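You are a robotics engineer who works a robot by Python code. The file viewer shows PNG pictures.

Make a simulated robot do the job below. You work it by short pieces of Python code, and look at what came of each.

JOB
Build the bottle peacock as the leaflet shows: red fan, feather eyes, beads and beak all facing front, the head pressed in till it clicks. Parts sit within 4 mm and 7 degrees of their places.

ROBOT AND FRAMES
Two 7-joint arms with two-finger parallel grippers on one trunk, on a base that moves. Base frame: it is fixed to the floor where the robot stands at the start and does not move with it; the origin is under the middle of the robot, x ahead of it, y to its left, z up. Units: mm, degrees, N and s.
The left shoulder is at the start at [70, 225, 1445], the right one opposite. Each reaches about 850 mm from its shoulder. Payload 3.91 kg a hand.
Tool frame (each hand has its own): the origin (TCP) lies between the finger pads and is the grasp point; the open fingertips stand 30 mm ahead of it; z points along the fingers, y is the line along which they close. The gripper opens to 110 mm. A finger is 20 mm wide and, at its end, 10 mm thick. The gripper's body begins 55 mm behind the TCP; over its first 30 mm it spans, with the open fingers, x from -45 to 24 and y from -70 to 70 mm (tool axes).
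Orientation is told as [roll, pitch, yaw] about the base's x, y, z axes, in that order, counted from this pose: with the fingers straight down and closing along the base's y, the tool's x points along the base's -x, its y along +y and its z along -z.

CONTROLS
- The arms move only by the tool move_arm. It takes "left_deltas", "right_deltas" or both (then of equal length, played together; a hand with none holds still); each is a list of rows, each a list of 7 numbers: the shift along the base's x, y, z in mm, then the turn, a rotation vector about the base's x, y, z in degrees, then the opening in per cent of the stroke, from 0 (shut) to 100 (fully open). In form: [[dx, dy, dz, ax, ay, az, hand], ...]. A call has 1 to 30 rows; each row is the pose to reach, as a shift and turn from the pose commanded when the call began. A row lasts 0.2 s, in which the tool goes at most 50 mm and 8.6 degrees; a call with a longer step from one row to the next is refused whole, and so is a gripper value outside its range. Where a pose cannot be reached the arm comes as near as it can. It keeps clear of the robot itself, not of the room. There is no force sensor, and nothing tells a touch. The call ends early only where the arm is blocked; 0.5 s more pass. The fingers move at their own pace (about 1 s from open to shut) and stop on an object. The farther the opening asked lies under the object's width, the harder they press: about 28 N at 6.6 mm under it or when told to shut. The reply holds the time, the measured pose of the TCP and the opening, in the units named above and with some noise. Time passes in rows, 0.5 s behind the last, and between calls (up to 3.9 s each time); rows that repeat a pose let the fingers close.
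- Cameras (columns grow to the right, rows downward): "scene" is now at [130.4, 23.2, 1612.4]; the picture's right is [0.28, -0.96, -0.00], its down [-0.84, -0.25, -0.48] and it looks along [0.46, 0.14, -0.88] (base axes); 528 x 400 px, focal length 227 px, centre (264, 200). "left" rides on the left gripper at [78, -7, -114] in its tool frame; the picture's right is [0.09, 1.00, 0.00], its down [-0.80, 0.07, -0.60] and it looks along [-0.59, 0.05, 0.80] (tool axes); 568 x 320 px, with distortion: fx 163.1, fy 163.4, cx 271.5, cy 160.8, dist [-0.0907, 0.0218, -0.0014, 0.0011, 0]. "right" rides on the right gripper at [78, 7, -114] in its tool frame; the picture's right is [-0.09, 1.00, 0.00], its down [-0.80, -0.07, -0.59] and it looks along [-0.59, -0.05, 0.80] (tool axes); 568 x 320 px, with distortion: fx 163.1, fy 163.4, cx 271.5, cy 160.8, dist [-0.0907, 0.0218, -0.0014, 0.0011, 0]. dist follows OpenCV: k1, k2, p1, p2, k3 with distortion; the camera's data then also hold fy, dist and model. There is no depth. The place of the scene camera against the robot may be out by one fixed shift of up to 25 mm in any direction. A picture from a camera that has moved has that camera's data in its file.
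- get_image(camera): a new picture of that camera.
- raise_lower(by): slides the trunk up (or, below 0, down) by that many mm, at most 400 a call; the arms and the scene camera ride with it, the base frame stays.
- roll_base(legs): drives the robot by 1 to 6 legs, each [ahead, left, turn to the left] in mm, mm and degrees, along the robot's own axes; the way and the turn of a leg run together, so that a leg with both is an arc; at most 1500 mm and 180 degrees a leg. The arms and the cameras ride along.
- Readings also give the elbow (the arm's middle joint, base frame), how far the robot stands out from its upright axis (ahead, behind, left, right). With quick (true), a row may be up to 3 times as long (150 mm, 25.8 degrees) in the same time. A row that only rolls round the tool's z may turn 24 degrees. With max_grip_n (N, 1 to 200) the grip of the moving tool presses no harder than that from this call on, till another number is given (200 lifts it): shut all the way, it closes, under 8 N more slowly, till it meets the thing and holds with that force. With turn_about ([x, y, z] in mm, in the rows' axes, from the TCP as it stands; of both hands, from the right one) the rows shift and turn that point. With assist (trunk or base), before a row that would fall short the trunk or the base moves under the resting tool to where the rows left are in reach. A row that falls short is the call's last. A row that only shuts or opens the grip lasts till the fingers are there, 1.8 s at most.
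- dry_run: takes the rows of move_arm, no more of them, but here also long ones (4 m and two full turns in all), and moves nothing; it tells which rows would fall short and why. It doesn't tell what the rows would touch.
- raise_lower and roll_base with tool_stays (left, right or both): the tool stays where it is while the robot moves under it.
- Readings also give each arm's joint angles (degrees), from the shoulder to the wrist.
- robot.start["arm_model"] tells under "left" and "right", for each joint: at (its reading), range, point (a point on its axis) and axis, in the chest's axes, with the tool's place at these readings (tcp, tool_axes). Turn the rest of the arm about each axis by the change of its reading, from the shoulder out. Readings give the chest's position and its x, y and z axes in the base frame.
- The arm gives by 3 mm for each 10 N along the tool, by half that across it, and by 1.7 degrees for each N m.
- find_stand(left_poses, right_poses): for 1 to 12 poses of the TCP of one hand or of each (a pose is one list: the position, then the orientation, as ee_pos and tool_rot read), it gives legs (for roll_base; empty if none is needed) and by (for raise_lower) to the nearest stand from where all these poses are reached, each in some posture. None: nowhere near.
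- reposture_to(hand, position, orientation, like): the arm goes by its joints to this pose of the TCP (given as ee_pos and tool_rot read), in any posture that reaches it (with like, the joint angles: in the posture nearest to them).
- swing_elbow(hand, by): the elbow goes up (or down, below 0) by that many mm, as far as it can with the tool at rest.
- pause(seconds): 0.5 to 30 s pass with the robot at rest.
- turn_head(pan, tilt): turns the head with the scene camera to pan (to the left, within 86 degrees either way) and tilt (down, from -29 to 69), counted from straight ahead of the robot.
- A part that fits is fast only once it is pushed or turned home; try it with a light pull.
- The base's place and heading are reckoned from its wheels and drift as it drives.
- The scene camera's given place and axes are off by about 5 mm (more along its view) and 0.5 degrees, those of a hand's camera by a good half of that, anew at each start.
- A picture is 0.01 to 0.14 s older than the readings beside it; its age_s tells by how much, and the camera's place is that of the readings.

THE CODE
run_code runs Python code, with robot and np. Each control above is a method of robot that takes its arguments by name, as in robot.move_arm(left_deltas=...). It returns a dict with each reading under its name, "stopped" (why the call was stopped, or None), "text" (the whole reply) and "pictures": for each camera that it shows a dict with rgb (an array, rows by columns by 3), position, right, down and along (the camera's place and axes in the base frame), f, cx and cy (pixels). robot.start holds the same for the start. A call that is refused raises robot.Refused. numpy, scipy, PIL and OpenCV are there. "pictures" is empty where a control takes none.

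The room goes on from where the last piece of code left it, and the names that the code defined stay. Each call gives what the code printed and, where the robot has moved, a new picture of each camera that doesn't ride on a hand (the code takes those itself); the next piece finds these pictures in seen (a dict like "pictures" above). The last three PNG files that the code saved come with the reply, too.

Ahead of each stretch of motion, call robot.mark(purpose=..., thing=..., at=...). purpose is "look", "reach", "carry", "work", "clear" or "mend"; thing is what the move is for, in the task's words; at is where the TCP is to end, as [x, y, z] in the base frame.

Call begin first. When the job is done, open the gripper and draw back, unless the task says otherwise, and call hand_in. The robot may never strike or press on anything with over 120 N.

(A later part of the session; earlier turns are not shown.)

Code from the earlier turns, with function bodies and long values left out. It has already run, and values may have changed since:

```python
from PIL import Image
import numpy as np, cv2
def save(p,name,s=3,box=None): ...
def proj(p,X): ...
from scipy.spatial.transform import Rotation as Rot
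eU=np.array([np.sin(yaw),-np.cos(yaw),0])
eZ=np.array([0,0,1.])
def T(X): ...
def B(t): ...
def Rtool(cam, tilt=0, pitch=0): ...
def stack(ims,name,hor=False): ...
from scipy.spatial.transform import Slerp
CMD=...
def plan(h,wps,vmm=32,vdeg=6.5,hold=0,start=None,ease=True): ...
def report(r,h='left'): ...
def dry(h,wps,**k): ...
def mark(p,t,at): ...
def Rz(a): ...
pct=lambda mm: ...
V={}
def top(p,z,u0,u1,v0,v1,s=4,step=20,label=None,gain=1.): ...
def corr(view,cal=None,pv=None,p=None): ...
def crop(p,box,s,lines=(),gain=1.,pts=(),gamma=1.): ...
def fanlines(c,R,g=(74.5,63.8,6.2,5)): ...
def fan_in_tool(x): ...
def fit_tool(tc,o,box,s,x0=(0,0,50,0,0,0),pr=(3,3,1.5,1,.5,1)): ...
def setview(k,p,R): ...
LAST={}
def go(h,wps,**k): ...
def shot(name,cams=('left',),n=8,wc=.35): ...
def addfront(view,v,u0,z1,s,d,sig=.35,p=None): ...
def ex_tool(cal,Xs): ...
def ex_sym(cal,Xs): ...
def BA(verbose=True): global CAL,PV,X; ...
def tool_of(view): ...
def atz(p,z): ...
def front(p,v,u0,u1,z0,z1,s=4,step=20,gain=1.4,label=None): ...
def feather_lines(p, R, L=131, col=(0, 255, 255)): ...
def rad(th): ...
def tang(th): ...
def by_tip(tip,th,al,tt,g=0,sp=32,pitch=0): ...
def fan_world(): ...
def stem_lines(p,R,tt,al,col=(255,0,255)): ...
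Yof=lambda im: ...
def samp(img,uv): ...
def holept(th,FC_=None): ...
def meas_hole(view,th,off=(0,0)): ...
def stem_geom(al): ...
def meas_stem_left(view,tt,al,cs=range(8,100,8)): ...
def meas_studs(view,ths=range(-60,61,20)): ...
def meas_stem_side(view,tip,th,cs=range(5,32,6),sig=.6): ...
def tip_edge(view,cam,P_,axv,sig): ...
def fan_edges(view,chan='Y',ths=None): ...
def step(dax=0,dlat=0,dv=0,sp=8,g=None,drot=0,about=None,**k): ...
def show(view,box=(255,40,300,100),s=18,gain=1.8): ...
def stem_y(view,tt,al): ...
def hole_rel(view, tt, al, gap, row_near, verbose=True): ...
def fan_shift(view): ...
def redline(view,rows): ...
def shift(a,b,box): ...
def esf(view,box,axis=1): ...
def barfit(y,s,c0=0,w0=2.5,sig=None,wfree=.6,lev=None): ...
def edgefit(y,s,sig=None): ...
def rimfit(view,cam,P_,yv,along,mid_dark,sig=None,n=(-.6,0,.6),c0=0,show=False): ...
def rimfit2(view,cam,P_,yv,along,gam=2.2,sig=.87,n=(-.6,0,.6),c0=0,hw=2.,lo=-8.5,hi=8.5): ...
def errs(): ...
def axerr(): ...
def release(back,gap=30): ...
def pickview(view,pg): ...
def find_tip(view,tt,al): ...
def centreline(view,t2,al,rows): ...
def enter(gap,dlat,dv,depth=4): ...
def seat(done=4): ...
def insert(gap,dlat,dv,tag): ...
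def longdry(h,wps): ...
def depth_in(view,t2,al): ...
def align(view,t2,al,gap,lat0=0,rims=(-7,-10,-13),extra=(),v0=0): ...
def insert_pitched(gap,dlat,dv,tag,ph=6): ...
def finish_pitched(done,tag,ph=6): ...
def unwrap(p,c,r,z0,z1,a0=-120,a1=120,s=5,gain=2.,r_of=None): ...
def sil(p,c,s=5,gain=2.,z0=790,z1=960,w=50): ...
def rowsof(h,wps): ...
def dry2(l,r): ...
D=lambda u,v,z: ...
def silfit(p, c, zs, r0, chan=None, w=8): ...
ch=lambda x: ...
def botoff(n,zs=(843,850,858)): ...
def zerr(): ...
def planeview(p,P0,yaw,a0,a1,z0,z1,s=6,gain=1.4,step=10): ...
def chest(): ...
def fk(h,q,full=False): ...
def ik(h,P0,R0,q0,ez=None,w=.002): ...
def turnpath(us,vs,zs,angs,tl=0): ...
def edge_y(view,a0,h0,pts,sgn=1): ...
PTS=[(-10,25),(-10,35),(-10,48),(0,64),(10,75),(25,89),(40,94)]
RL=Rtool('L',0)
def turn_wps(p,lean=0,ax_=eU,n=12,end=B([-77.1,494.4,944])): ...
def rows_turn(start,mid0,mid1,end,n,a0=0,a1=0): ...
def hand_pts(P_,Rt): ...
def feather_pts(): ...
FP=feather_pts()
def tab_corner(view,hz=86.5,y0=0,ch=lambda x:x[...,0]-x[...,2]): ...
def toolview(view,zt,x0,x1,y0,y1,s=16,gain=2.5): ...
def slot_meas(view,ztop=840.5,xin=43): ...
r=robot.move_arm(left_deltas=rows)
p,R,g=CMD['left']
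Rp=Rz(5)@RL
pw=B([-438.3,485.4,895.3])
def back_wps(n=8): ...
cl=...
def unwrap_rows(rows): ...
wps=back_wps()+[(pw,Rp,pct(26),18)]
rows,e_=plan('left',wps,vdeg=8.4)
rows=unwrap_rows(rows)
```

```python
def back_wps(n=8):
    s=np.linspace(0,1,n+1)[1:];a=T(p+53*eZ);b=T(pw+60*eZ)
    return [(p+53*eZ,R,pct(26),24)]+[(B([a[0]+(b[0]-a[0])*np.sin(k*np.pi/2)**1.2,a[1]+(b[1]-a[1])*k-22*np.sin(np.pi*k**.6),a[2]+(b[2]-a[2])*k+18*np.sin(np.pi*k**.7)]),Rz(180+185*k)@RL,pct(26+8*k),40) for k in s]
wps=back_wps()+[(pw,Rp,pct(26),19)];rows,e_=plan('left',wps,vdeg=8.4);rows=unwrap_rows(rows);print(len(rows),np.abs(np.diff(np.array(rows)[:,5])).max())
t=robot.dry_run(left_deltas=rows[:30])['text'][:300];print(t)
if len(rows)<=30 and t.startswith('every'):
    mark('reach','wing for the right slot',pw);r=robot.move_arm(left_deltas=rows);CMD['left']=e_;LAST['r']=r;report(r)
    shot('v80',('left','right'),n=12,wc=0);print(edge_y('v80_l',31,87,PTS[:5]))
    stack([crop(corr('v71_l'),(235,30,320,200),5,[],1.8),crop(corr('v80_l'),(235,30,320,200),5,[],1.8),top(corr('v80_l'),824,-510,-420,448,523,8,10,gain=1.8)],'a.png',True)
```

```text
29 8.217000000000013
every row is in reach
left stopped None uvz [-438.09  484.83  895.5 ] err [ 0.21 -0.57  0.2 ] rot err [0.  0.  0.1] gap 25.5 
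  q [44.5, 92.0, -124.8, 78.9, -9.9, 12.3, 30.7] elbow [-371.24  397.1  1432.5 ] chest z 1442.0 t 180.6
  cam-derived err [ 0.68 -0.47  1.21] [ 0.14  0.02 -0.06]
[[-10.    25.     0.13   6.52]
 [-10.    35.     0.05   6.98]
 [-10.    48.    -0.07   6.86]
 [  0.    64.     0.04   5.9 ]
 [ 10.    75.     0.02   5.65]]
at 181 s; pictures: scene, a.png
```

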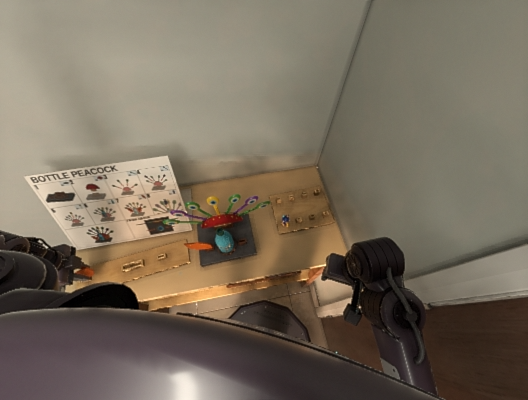

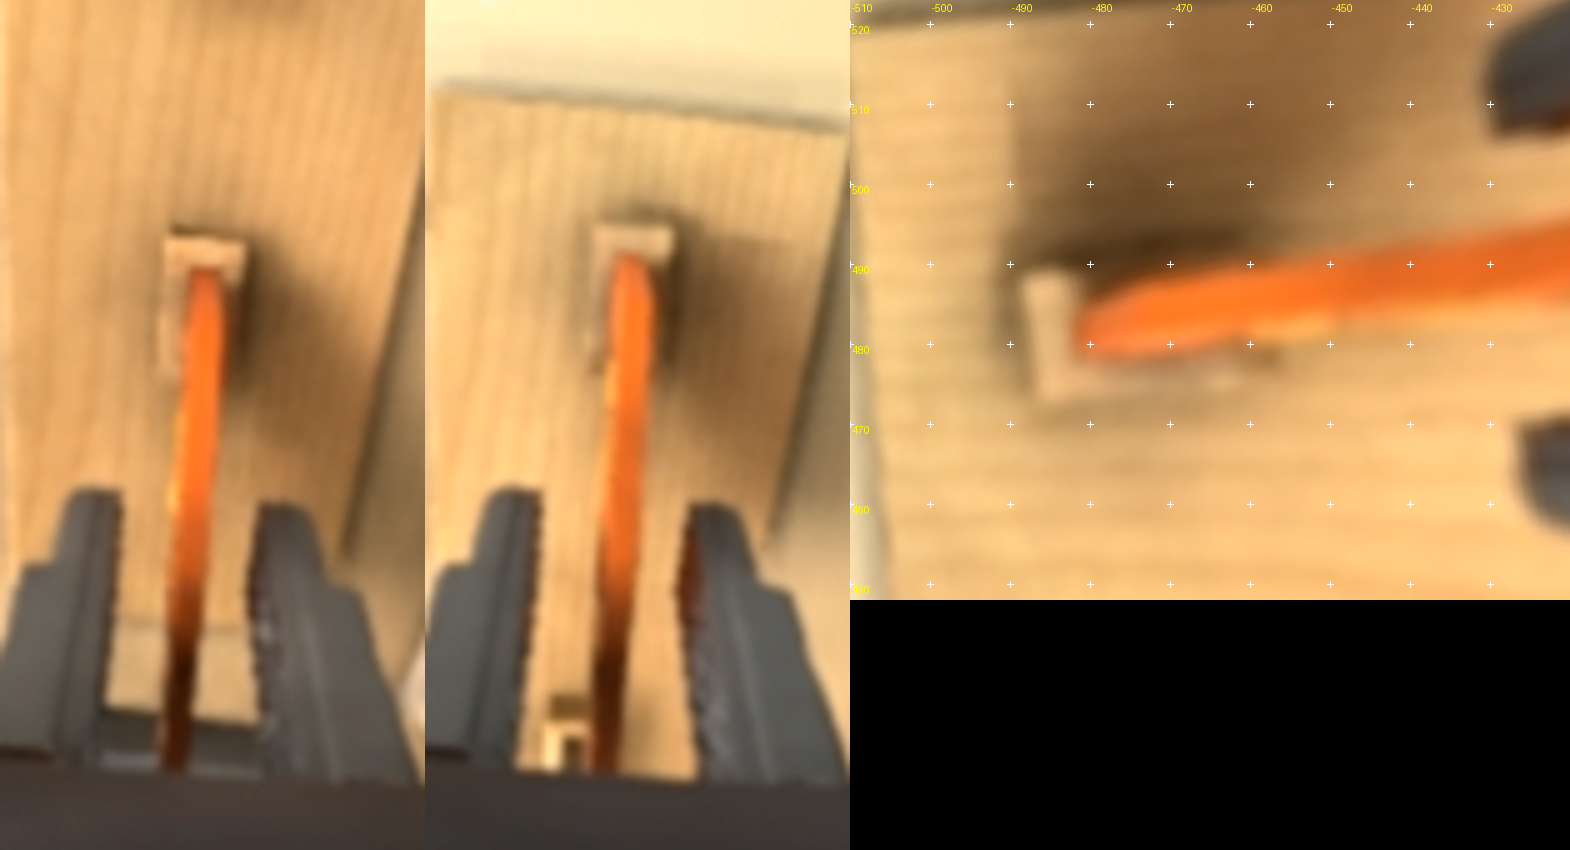

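```python
r=robot.move_arm(left_deltas=[[0,0,0,0,0,0,0]]);CMD['left'][2]=0;LAST['r']=r;report(r)
shot('v81',('left',),n=16,wc=0);print(edge_y('v81_l',33.5,87,PTS[:5]))
for v in['v72_l','v81_l']:
    tab_corner(v,hz=V[v]['tool'][0][2]-824,ch=lambda x:x[...,1])
stack([toolview('v72_l',71.8,22,56,-14,14,20,1.5),toolview('v81_l',71.5,22,56,-14,14,20,1.3)],'a.png',True)
p,R,g=CMD['left']
wps=[(p+24*eZ,R,0,12),(B([-370,462,945]),Rz(3)@RL,0,32),(B([-150,432,952]),RL,0,42),(B([20,426,952]),RL,0,40),(B([98,455,948]),RL,0,28),(B([105.8,494.2,935]),RL,0,14)];dry('left',wps)
```

```text
left stopped None uvz [-438.4   485.22  895.3 ] err [-0.1  -0.18  0.  ] rot err [0.  0.  0.1] gap 4.2 
  q [44.5, 92.0, -124.8, 78.7, -9.9, 12.4, 30.7] elbow [-371.24  397.1  1432.5 ] chest z 1442.0 t 181.2
  cam-derived err [0.47 1.19 1.41] [ 0.07 -0.07 -0.04]
[[-10.    25.    -0.1    5.49]
 [-10.    35.    -0.24   5.82]
 [-10.    48.    -0.49   6.15]
 [  0.    64.    -0.51   5.89]
 [ 10.    75.    -0.5    5.6 ]]
v72_l corner x 43.09 [ 56. 108.] y,w [[-0.89, 5.7], [-1.54, 4.89], [1.07, 9.86]]
v81_l corner x 44.27 [ 58. 111.] y,w [[1.32, 9.36], [4.21, 3.57], [4.77, 2.46]]
21 rows: every row is in reach
at 181 s; pictures: scene, a.png
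```

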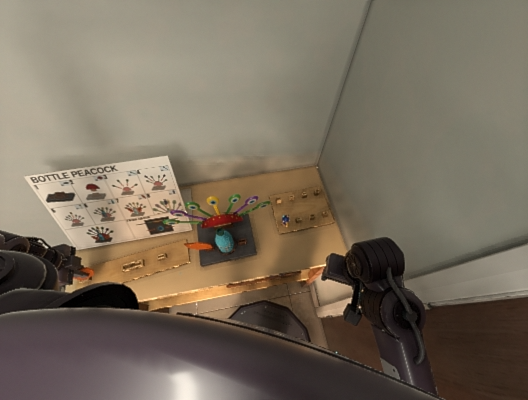

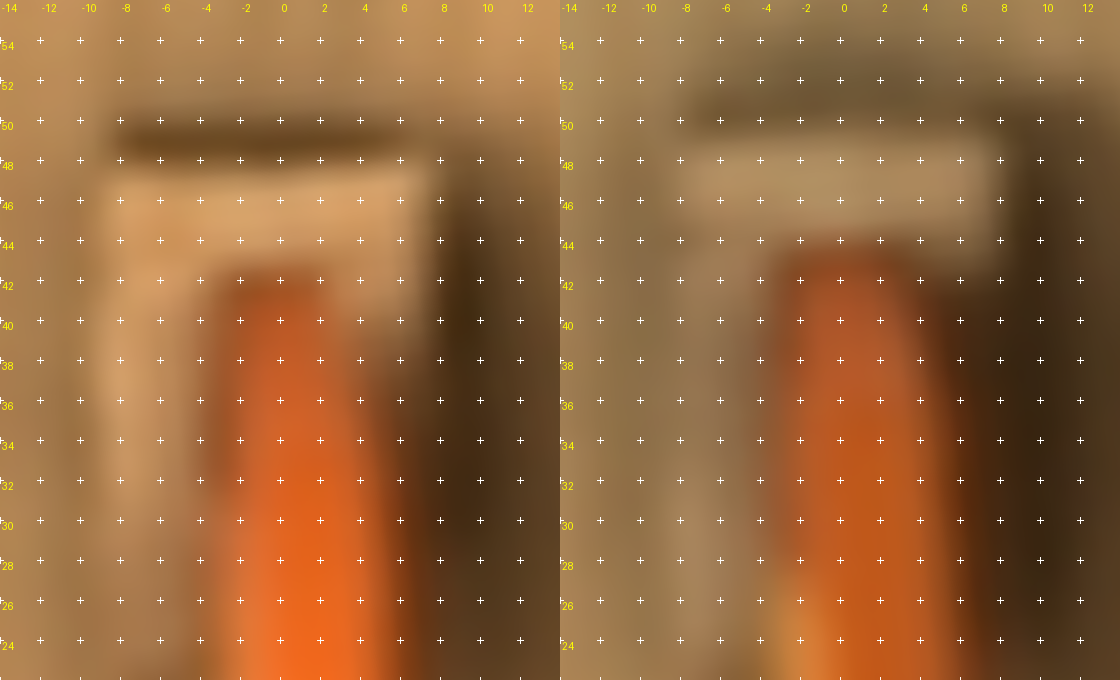

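```python
mark('carry','wing for the right slot',B([105.2,494.3,909]))
wps[-1]=(B([104.9,494.3,932]),RL,0,12);go('left',wps)
shot('v82',('left','right'),n=16,wc=0);x,zt=slot_meas('v82_l',xin=44.5)
stack([toolview('v82_l',zt,25,55,-14,14,24),front(corr('v82_r'),494.3-2.3,42,97,825,875,14,5,gain=1.8)],'a.png',True)
```

```text
left stopped None uvz [106.17 494.12 932.3 ] err [ 1.27 -0.18  0.3 ] rot err [-0.1 -0.1  0.2] gap 4.2 
  q [58.6, 39.3, -97.7, 95.1, -63.1, -26.2, 80.3] elbow [-155.37  520.95 1314.  ] chest z 1444.5 t 186.0
  cam-derived err [1.08 1.85 0.97] [-0.03 -0.05  0.08]
zt 92.0 along x {39.5: 54, 40.0: 53, 40.5: 53, 41.0: 52, 41.5: 51, 42.0: 49, 42.5: 44, 43.0: 37, 43.5: 28, 44.0: 20, 44.5: 16, 45.0: 17, 45.5: 20, 46.0: 24, 46.5: 28, 47.0: 30, 47.5: 32, 48.0: 32, 48.5: 32, 49.0: 32, 49.5: 31, 50.0: 30, 50.5: 29, 51.0: 28, 51.5: 27, 52.0: 26, 52.5: 25, 53.0: 24, 53.5: 23}
inner end x 42.96 [54. 17.]
2.5 Y [38 36 35 34 36 37 35 33 32 29 25 22 20 19 21 25 28 29 29 28 27 24 21 20 23 26 28]
2.5 RB [ 3  3  4  6 10 17 22 25 27 27 26 25 26 26 25 25 24 23 21 19 16 11  7  5  4  4  3]
-1.2 Y [37 35 33 32 32 34 34 33 30 29 32 40 48 51 50 47 41 32 26 24 23 21 19 19 21 23 25]
-1.2 RB [ 3  3  4  6  9 15 20 23 27 33 43 54 64 68 66 59 49 37 27 20 15 11  6  4  4  3  3]
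at 186 s; pictures: scene, a.png
```

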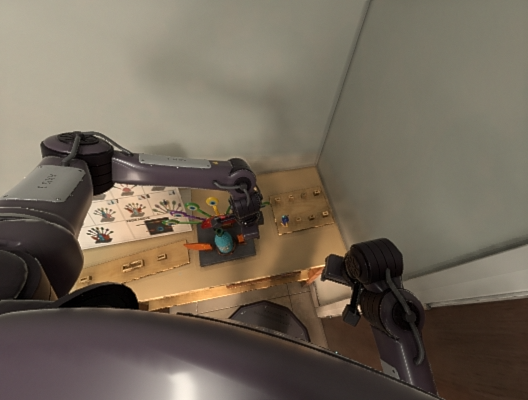

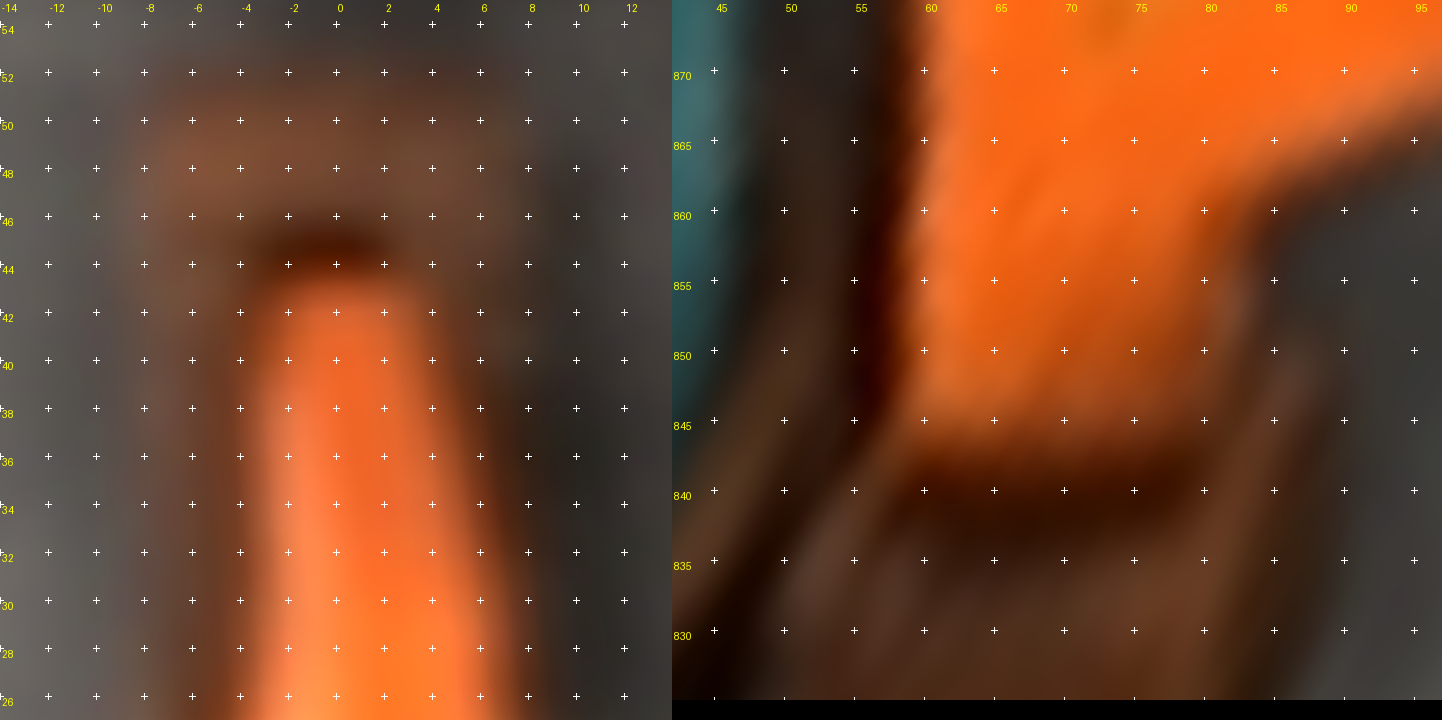

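```python
stack([front(corr('v82_r'),494.3-2.3,40,150,820,950,7,10,gain=1.5),toolview('v82_l',34.5,25,60,-10,10,20,1.8),toolview('v74_l',34.5,25,60,-10,10,20,2.5)],'a.png',True)
pp=corr('v82_r');I=V['v82_r']['rgb'].astype(float)[...,0]
for z in range(846,882,5):
    s=np.arange(-5,5.1,.25);y=samp(I,proj(pp,B([59.5,492,z])+s[:,None]*eU));print(z,(59.5+edgefit(y,s,2)[0]).round(1),end='; ')
```

```text
846 58.0; 851 58.7; 856 58.9; 861 59.4; 866 59.9; 871 59.9; 876 59.9; 881 59.9;
at 186 s; pictures: a.png
```

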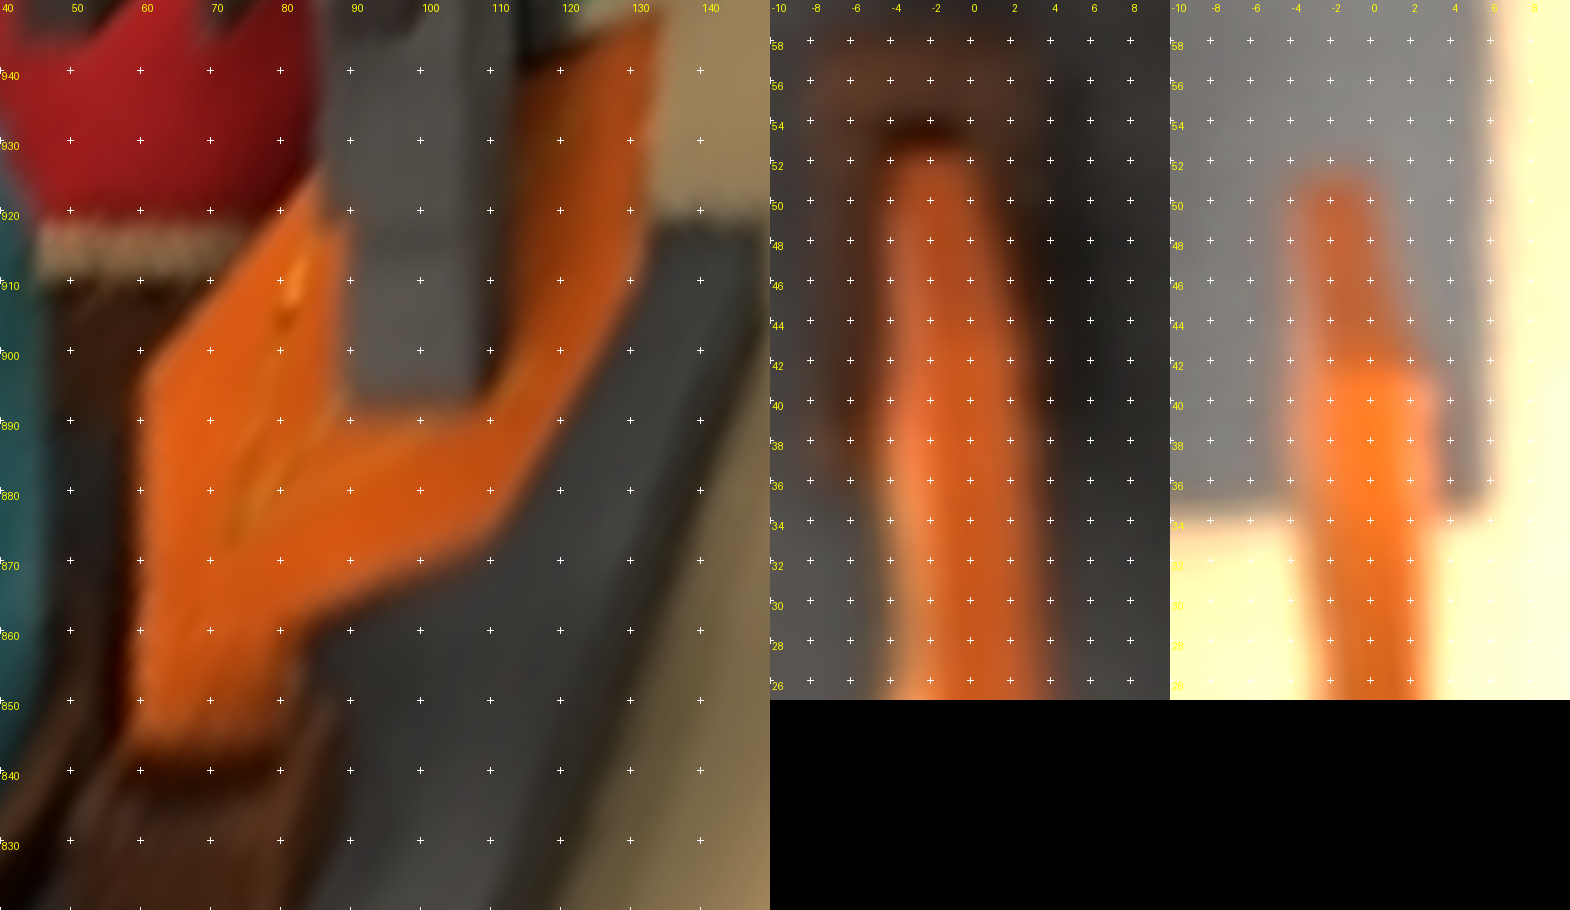

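```python
p,R,g=CMD['left'];go('left',[(p+D(-.9,-.35,-3),R,0,2)],ease=False);shot('v83',('left','right'),n=16,wc=0)
x,zt=slot_meas('v83_l',xin=45)
stack([toolview('v83_l',zt,25,55,-14,14,24),front(corr('v83_r'),494.3-2.3,42,97,825,875,14,5,gain=1.8)],'a.png',True)
```

```text
left stopped None uvz [105.45 494.92 929.5 ] err [1.45 0.97 0.5 ] rot err [-0.1 -0.1  0.2] gap 4.2 
  q [58.3, 39.1, -97.8, 94.8, -62.7, -26.4, 80.0] elbow [-159.34  524.83 1314.1 ] chest z 1444.5 t 186.7
  cam-derived err [0.62 1.22 1.22] [ 0.02 -0.01  0.02]
zt 89.2 along x {40.0: 49, 40.5: 48, 41.0: 47, 41.5: 46, 42.0: 45, 42.5: 43, 43.0: 39, 43.5: 34, 44.0: 28, 44.5: 25, 45.0: 24, 45.5: 25, 46.0: 27, 46.5: 29, 47.0: 31, 47.5: 31, 48.0: 32, 48.5: 31, 49.0: 30, 49.5: 28, 50.0: 26, 50.5: 24, 51.0: 21, 51.5: 20, 52.0: 19, 52.5: 19, 53.0: 19, 53.5: 19, 54.0: 18}
inner end x 43.18 [48. 24.]
2.5 Y [38 37 35 34 34 34 35 35 33 32 31 28 27 26 25 27 29 30 28 26 24 22 20 20 22 24 26]
2.5 RB [ 3  3  3  3  6 13 20 26 29 28 27 27 25 24 24 23 23 22 20 18 15 11  8  4  4  4  3]
-1.2 Y [37 36 35 33 32 31 31 30 29 28 32 38 44 46 45 43 39 32 26 23 21 19 18 19 22 24 26]
-1.2 RB [ 4  3  3  4  5 10 15 20 26 32 40 49 56 60 59 52 43 33 24 18 13  9  6  4  3  3  3]
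at 187 s; pictures: scene, a.png
```

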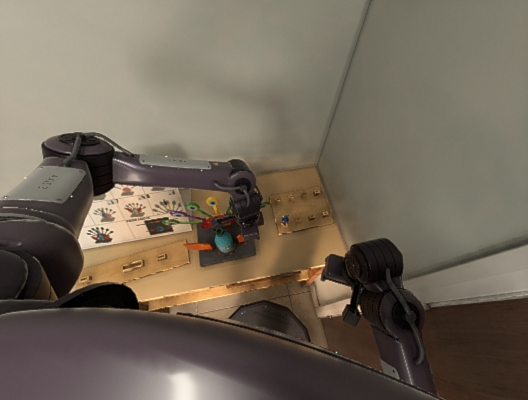

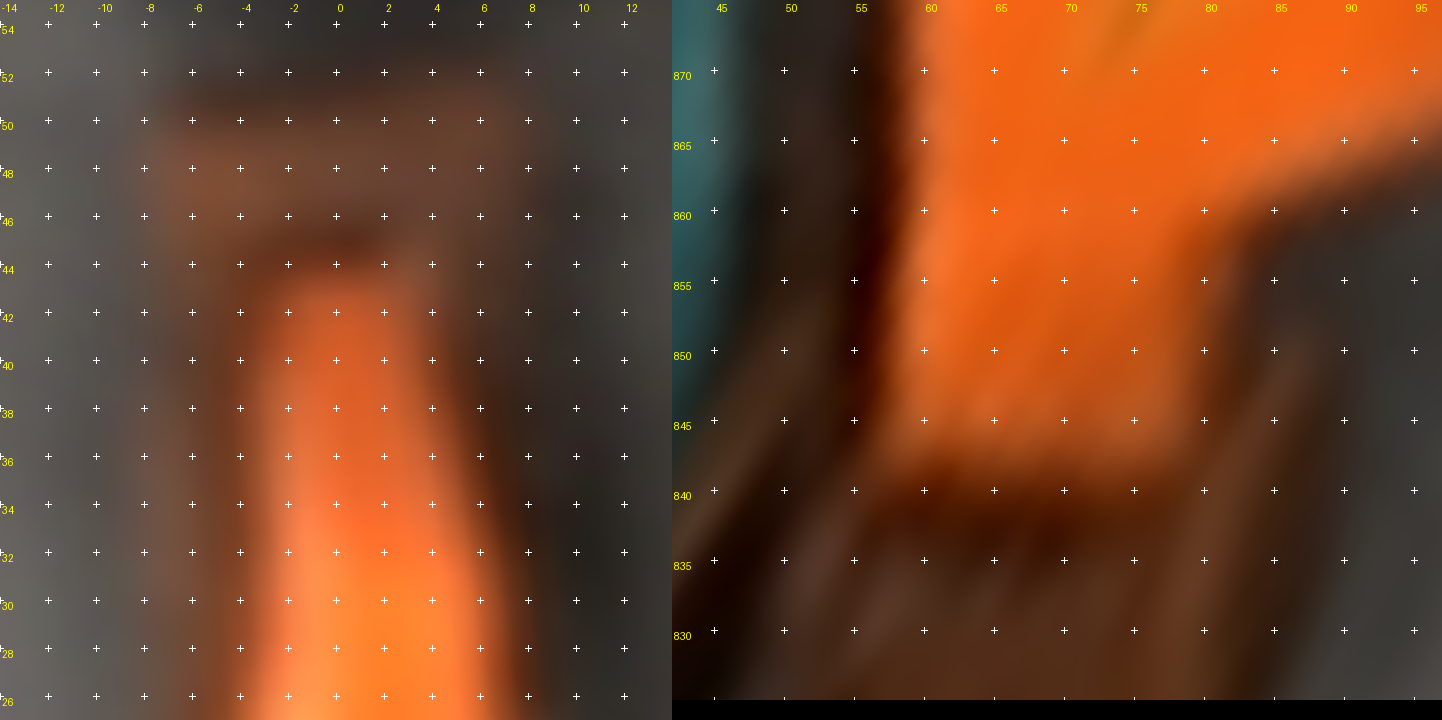

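```python
p,R,g=CMD['left'];p=p+D(0,-.2,0)
go('left',[(p-1*eZ,R,0,1.5),(p-7.5*eZ,R,0,2.5)],ease=False);e=zerr()
if e<2.2:
    p=p.copy();p[2]=905.5;go('left',[(p,R,0,4.5)],ease=False);e=zerr()
shot('v84',('left','right'),n=12,wc=0)
stack([toolview('v84_l',V['v84_l']['tool'][0][2]-840.5,25,55,-14,14,24),front(corr('v84_r'),494.3-2.3,40,150,810,930,7,10,gain=1.5)],'a.png',True)
```

```text
left stopped None uvz [102.54 493.18 922.  ] err [-1.46 -0.57  0.5 ] rot err [ 0.1 -0.2 -0.1] gap 4.2 
  q [57.5, 38.8, -98.2, 93.9, -61.4, -26.9, 79.1] elbow [-159.08  521.77 1307.9 ] chest z 1444.5 t 188.3
  err [-1.1 -0.6  0.2]
left stopped None uvz [104.77 494.27 909.3 ] err [0.77 0.52 3.8 ] rot err [ 0.4  0.2 -0. ] gap 4.2 
  q [56.5, 37.6, -98.6, 91.4, -60.0, -27.0, 77.7] elbow [-154.81  520.29 1304.5 ] chest z 1444.2 t 189.4
  err [1.2 0.7 4.2]
  cam-derived err [2.36 0.97 5.13] [0.38 0.16 0.01]
at 189 s; pictures: scene, a.png
```

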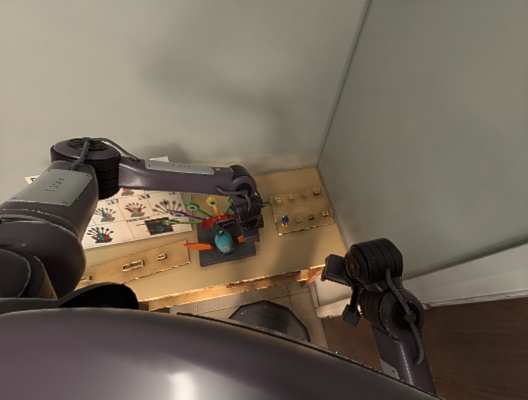

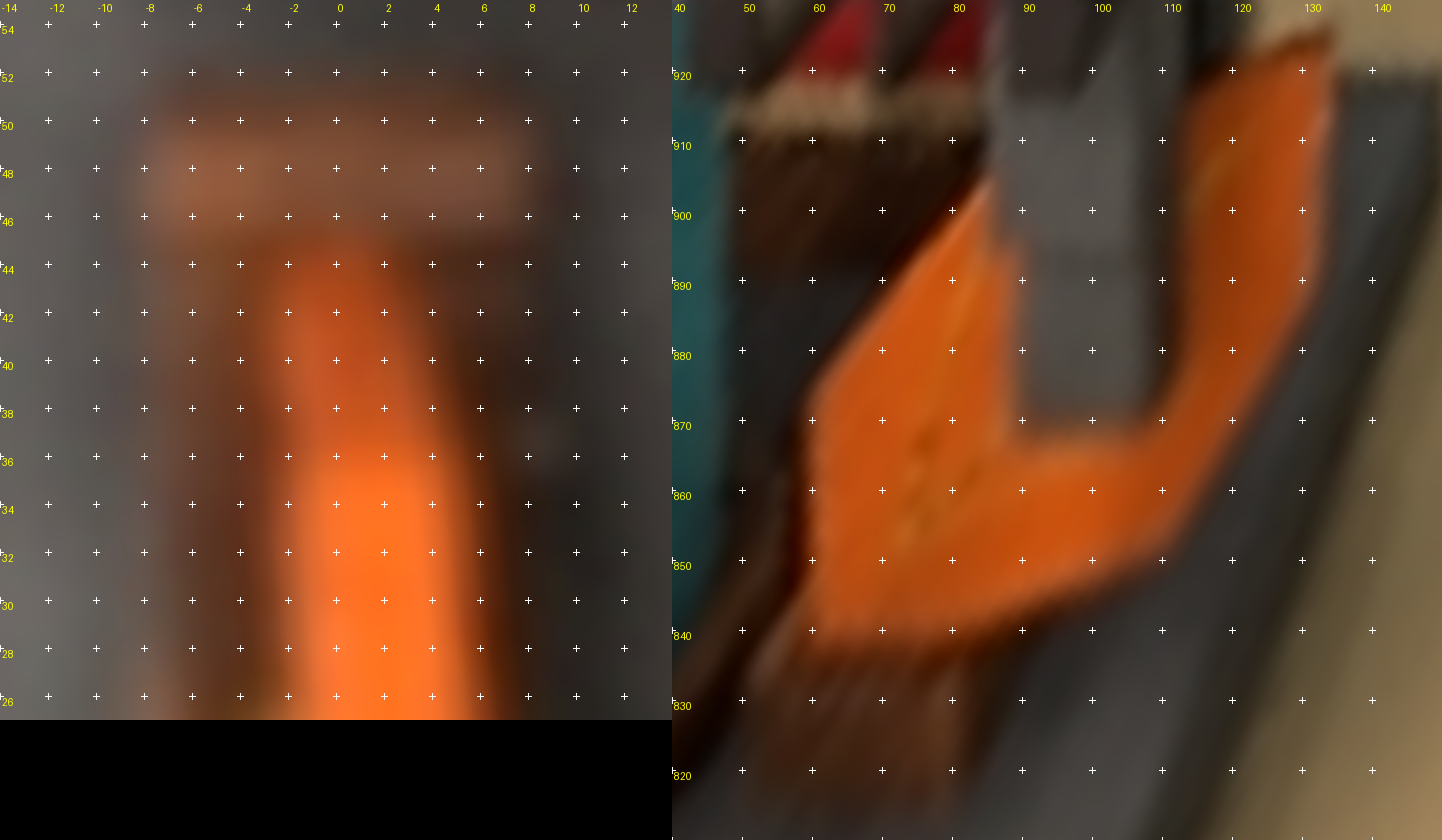

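```python
HC=(244,536);best=[]
for k in V:
    if k.endswith('_s') or k.startswith('x'): continue
    c=corr(k);uv=proj(c,B([*HC,860]));d=np.linalg.norm(c['position']-B([*HC,860]))
    if 10<uv[0]<558 and 10<uv[1]<185: best.append((round(d),k,T(c['position']).round().tolist(),uv.round().tolist()))
for b in sorted(best)[:16]: print(b)
```

```text
(165, 'v41_l', [190.0, 528.0, 1016.0], [281.0, 42.0])
(166, 'v42_l', [190.0, 528.0, 1017.0], [281.0, 42.0])
(181, 'v22_l', [184.0, 628.0, 1004.0], [155.0, 26.0])
(181, 'v23_l', [184.0, 628.0, 1004.0], [155.0, 26.0])
(211, 'v11_l', [135.0, 628.0, 1016.0], [184.0, 90.0])
(212, 'v12_l', [135.0, 628.0, 1016.0], [184.0, 90.0])
(248, 'v38_l', [168.0, 563.0, 1095.0], [245.0, 163.0])
(251, 'v37_l', [182.0, 563.0, 1101.0], [245.0, 153.0])
(265, 'v36_l', [194.0, 564.0, 1119.0], [251.0, 29.0])
(274, 'v67_l', [122.0, 325.0, 986.0], [295.0, 134.0])
(275, 'v66_l', [123.0, 325.0, 988.0], [296.0, 135.0])
(287, 'v10_l', [108.0, 624.0, 1096.0], [211.0, 76.0])
(301, 'v30_l', [122.0, 565.0, 1134.0], [252.0, 62.0])
(301, 'v50_l', [152.0, 608.0, 1137.0], [222.0, 61.0])
(305, 'v54_l', [65.0, 564.0, 1105.0], [246.0, 179.0])
(312, 'v53a_l', [79.0, 545.0, 1124.0], [252.0, 167.0])
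at 189 s; pictures: none, as the robot has not moved
```

```python
stack([sil(corr(v),HC,4,z0=790,z1=920,w=40) for v in['v11_l','v66_l','v64_r','v61_l','v68_l']],'a.png',True)
stack([sil(corr(v),HC,4,z0=790,z1=920,w=40) for v in['v22_l','v41_l','v21_l','v14_l','v63_l']],'b.png',True)
stack([Image.fromarray(V['v21_l']['rgb']).crop((365,40,430,130)).rotate(180).resize((650,900),Image.BICUBIC),Image.fromarray(V['v63_l']['rgb']).crop((395,70,465,160)).rotate(180).resize((700,900),Image.BICUBIC)],'c.png',True)
```

```text
at 189 s; pictures: a.png, b.png, c.png
```

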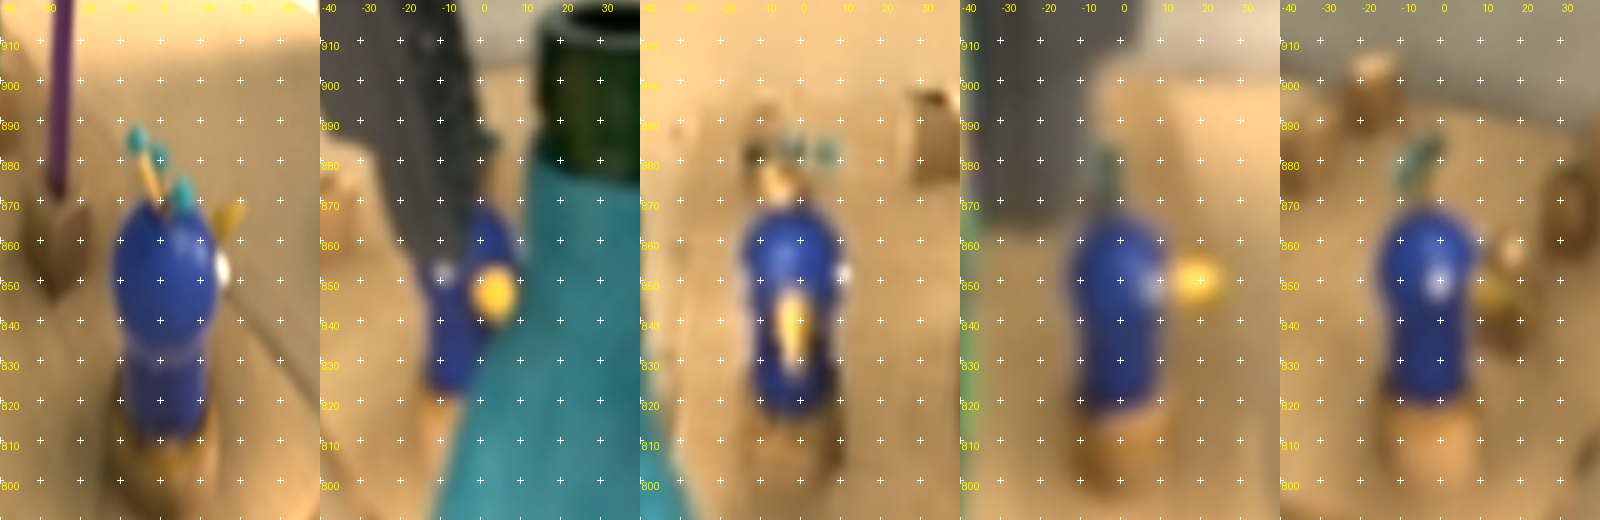

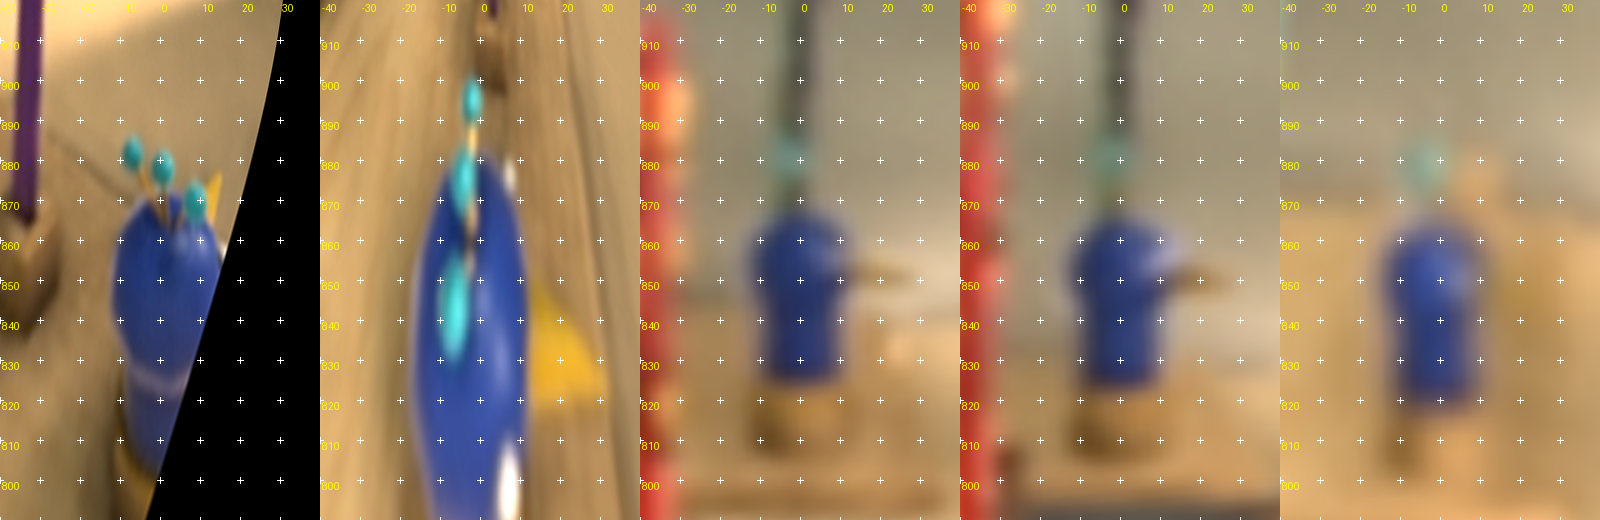

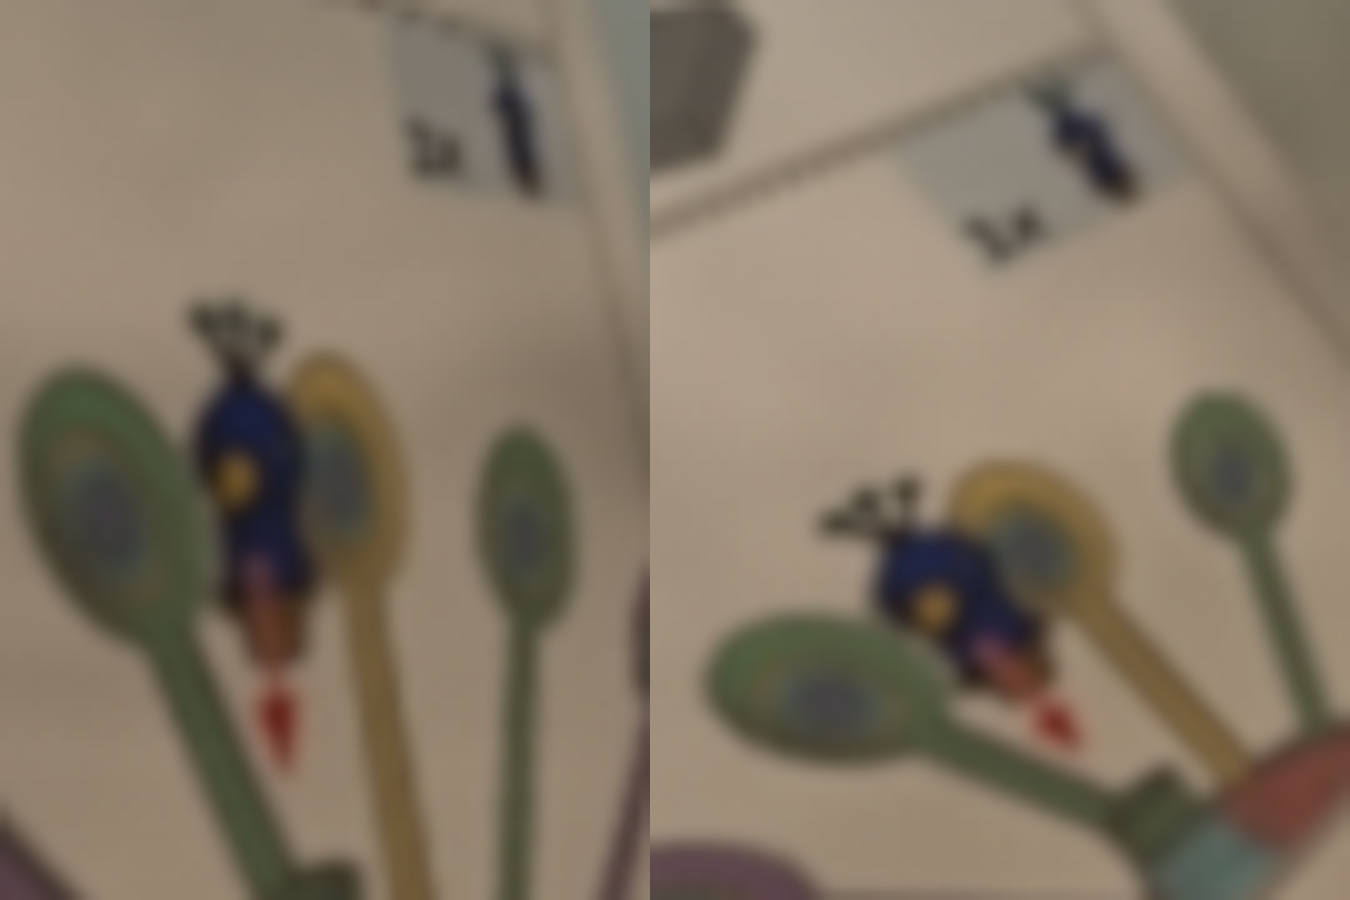

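```python
ims=[]
for v in['v41_l','v22_l','v11_l','v64_r']:
    ims.append(top(corr(v),853,215,270,503,563,7,10,gain=1.8))
stack(ims,'a.png',True)
ims=[]
for v in['v41_l','v22_l','v11_l','v64_r']:
    ims.append(top(corr(v),882,215,270,513,563,7,10,gain=1.8))
stack(ims,'b.png',True)
```

```text
at 189 s; pictures: a.png, b.png
```

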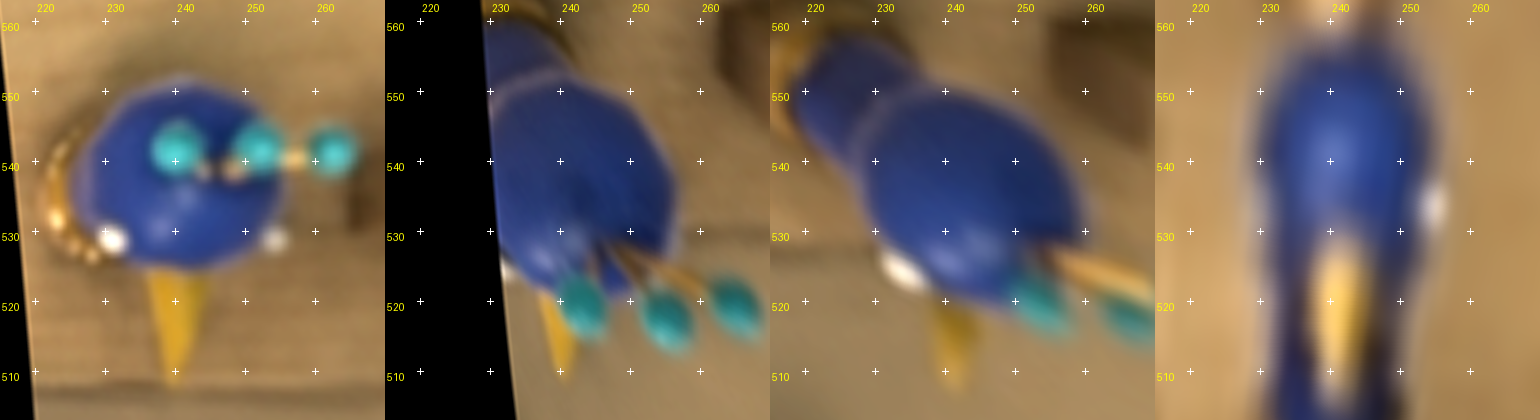

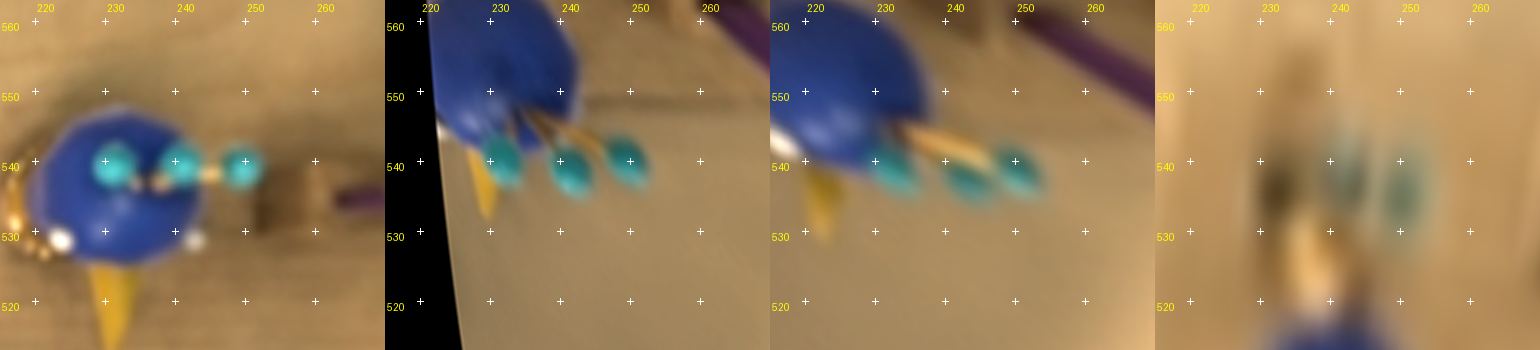

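```python
p,R,g=CMD['left'];mark('clear','right wing',p+55*eZ)
rows,e_=plan('left',[(p+D(0,0,3.6),R,0,10)],ease=False);rows.append(rows[-1][:6]+[pct(24)]);e_[2]=pct(24)
r=robot.move_arm(left_deltas=rows);CMD['left']=e_;LAST['r']=r;report(r)
p,R,g=CMD['left'];ph_=B([241.0,538,853.3])
for PHH in(35,28):
    Rh=Rtool('F',0,PHH);zh=Rh[:,2];sl=Slerp([0,1],Rot.from_matrix([R,Rh]));mix=lambda k:sl(k).as_matrix()
    wps=[(p+53*eZ,R,pct(26),24),(B([165,482,968]),mix(.42),pct(36),30),(B([225,488,935]),mix(.85),pct(46),30),(ph_-42*zh,Rh,pct(48),24),(ph_,Rh,pct(44),16)]
    rows,e_=plan('left',wps,vdeg=8);cl=[int(np.linalg.norm(hand_pts(p+np.array(x[:3]),Rot.from_rotvec(np.radians(x[3:6])).as_matrix()@R)[:,None]-FP,axis=2).min()) for x in rows];print(cl)
    dry('left',wps,vdeg=8);print(longdry('left',wps+[(ph_+25*eZ,Rh,0),(B([200,490,990]),Rh,0),(B([12,494,1030]),Rh,0),(B([12,494,985]),Rh,0)])[:300])
```

```text
left stopped None uvz [104.84 494.15 909.8 ] err [0.84 0.4  0.7 ] rot err [ 0.3  0.1 -0. ] gap 24.3 
  q [56.4, 37.8, -98.6, 91.6, -60.0, -27.0, 77.6] elbow [-154.67  515.51 1304.6 ] chest z 1443.5 t 190.9
[19, 19, 21, 25, 30, 36, 43, 50, 55, 59, 62, 66, 70, 72, 58, 48, 39, 31, 28]
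19 rows: every row is in reach
every row is in reach
[19, 19, 21, 24, 29, 34, 40, 46, 51, 54, 57, 60, 63, 64, 46, 35, 26, 21, 20]
19 rows: every row is in reach
every row is in reach
at 191 s; pictures: scene
```

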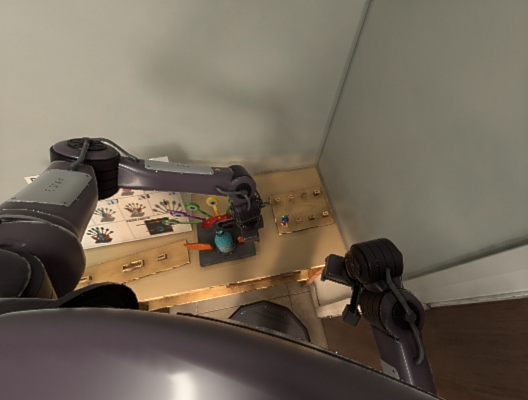

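```python
Rh=Rtool('F',0,35);zh=Rh[:,2];sl=Slerp([0,1],Rot.from_matrix([R,Rh]));mix=lambda k:sl(k).as_matrix()
wps=[(p+53*eZ,R,pct(26),24),(B([165,482,968]),mix(.42),pct(36),30),(B([225,488,935]),mix(.85),pct(46),30),(ph_-42*zh,Rh,pct(48),24),(ph_,Rh,pct(42),16)]
mark('reach','head',ph_);go('left',wps,vdeg=8)
shot('v85',('left','right'),n=16,wc=0)
save(V['v85_l'],'a.png',3)
stack([front(corr('v85_l'),538,205,277,795,900,9,10,gain=2.),front(corr('v85_r'),492,-130,150,800,1000,3,20,gain=1.5)],'b.png',True)
```

```text
left stopped None uvz [241.29 539.06 854.1 ] err [0.29 1.06 0.8 ] rot err [0.  0.  0.1] gap 42.4 
  q [44.9, 9.7, -97.8, 60.6, -30.5, -62.4, 146.3] elbow [ -33.92  449.92 1229.4 ] chest z 1445.1 t 195.9
  cam-derived err [ 0.25  0.84 -0.31] [-0.07  0.08  0.18]
at 196 s; pictures: scene, a.png, b.png
```

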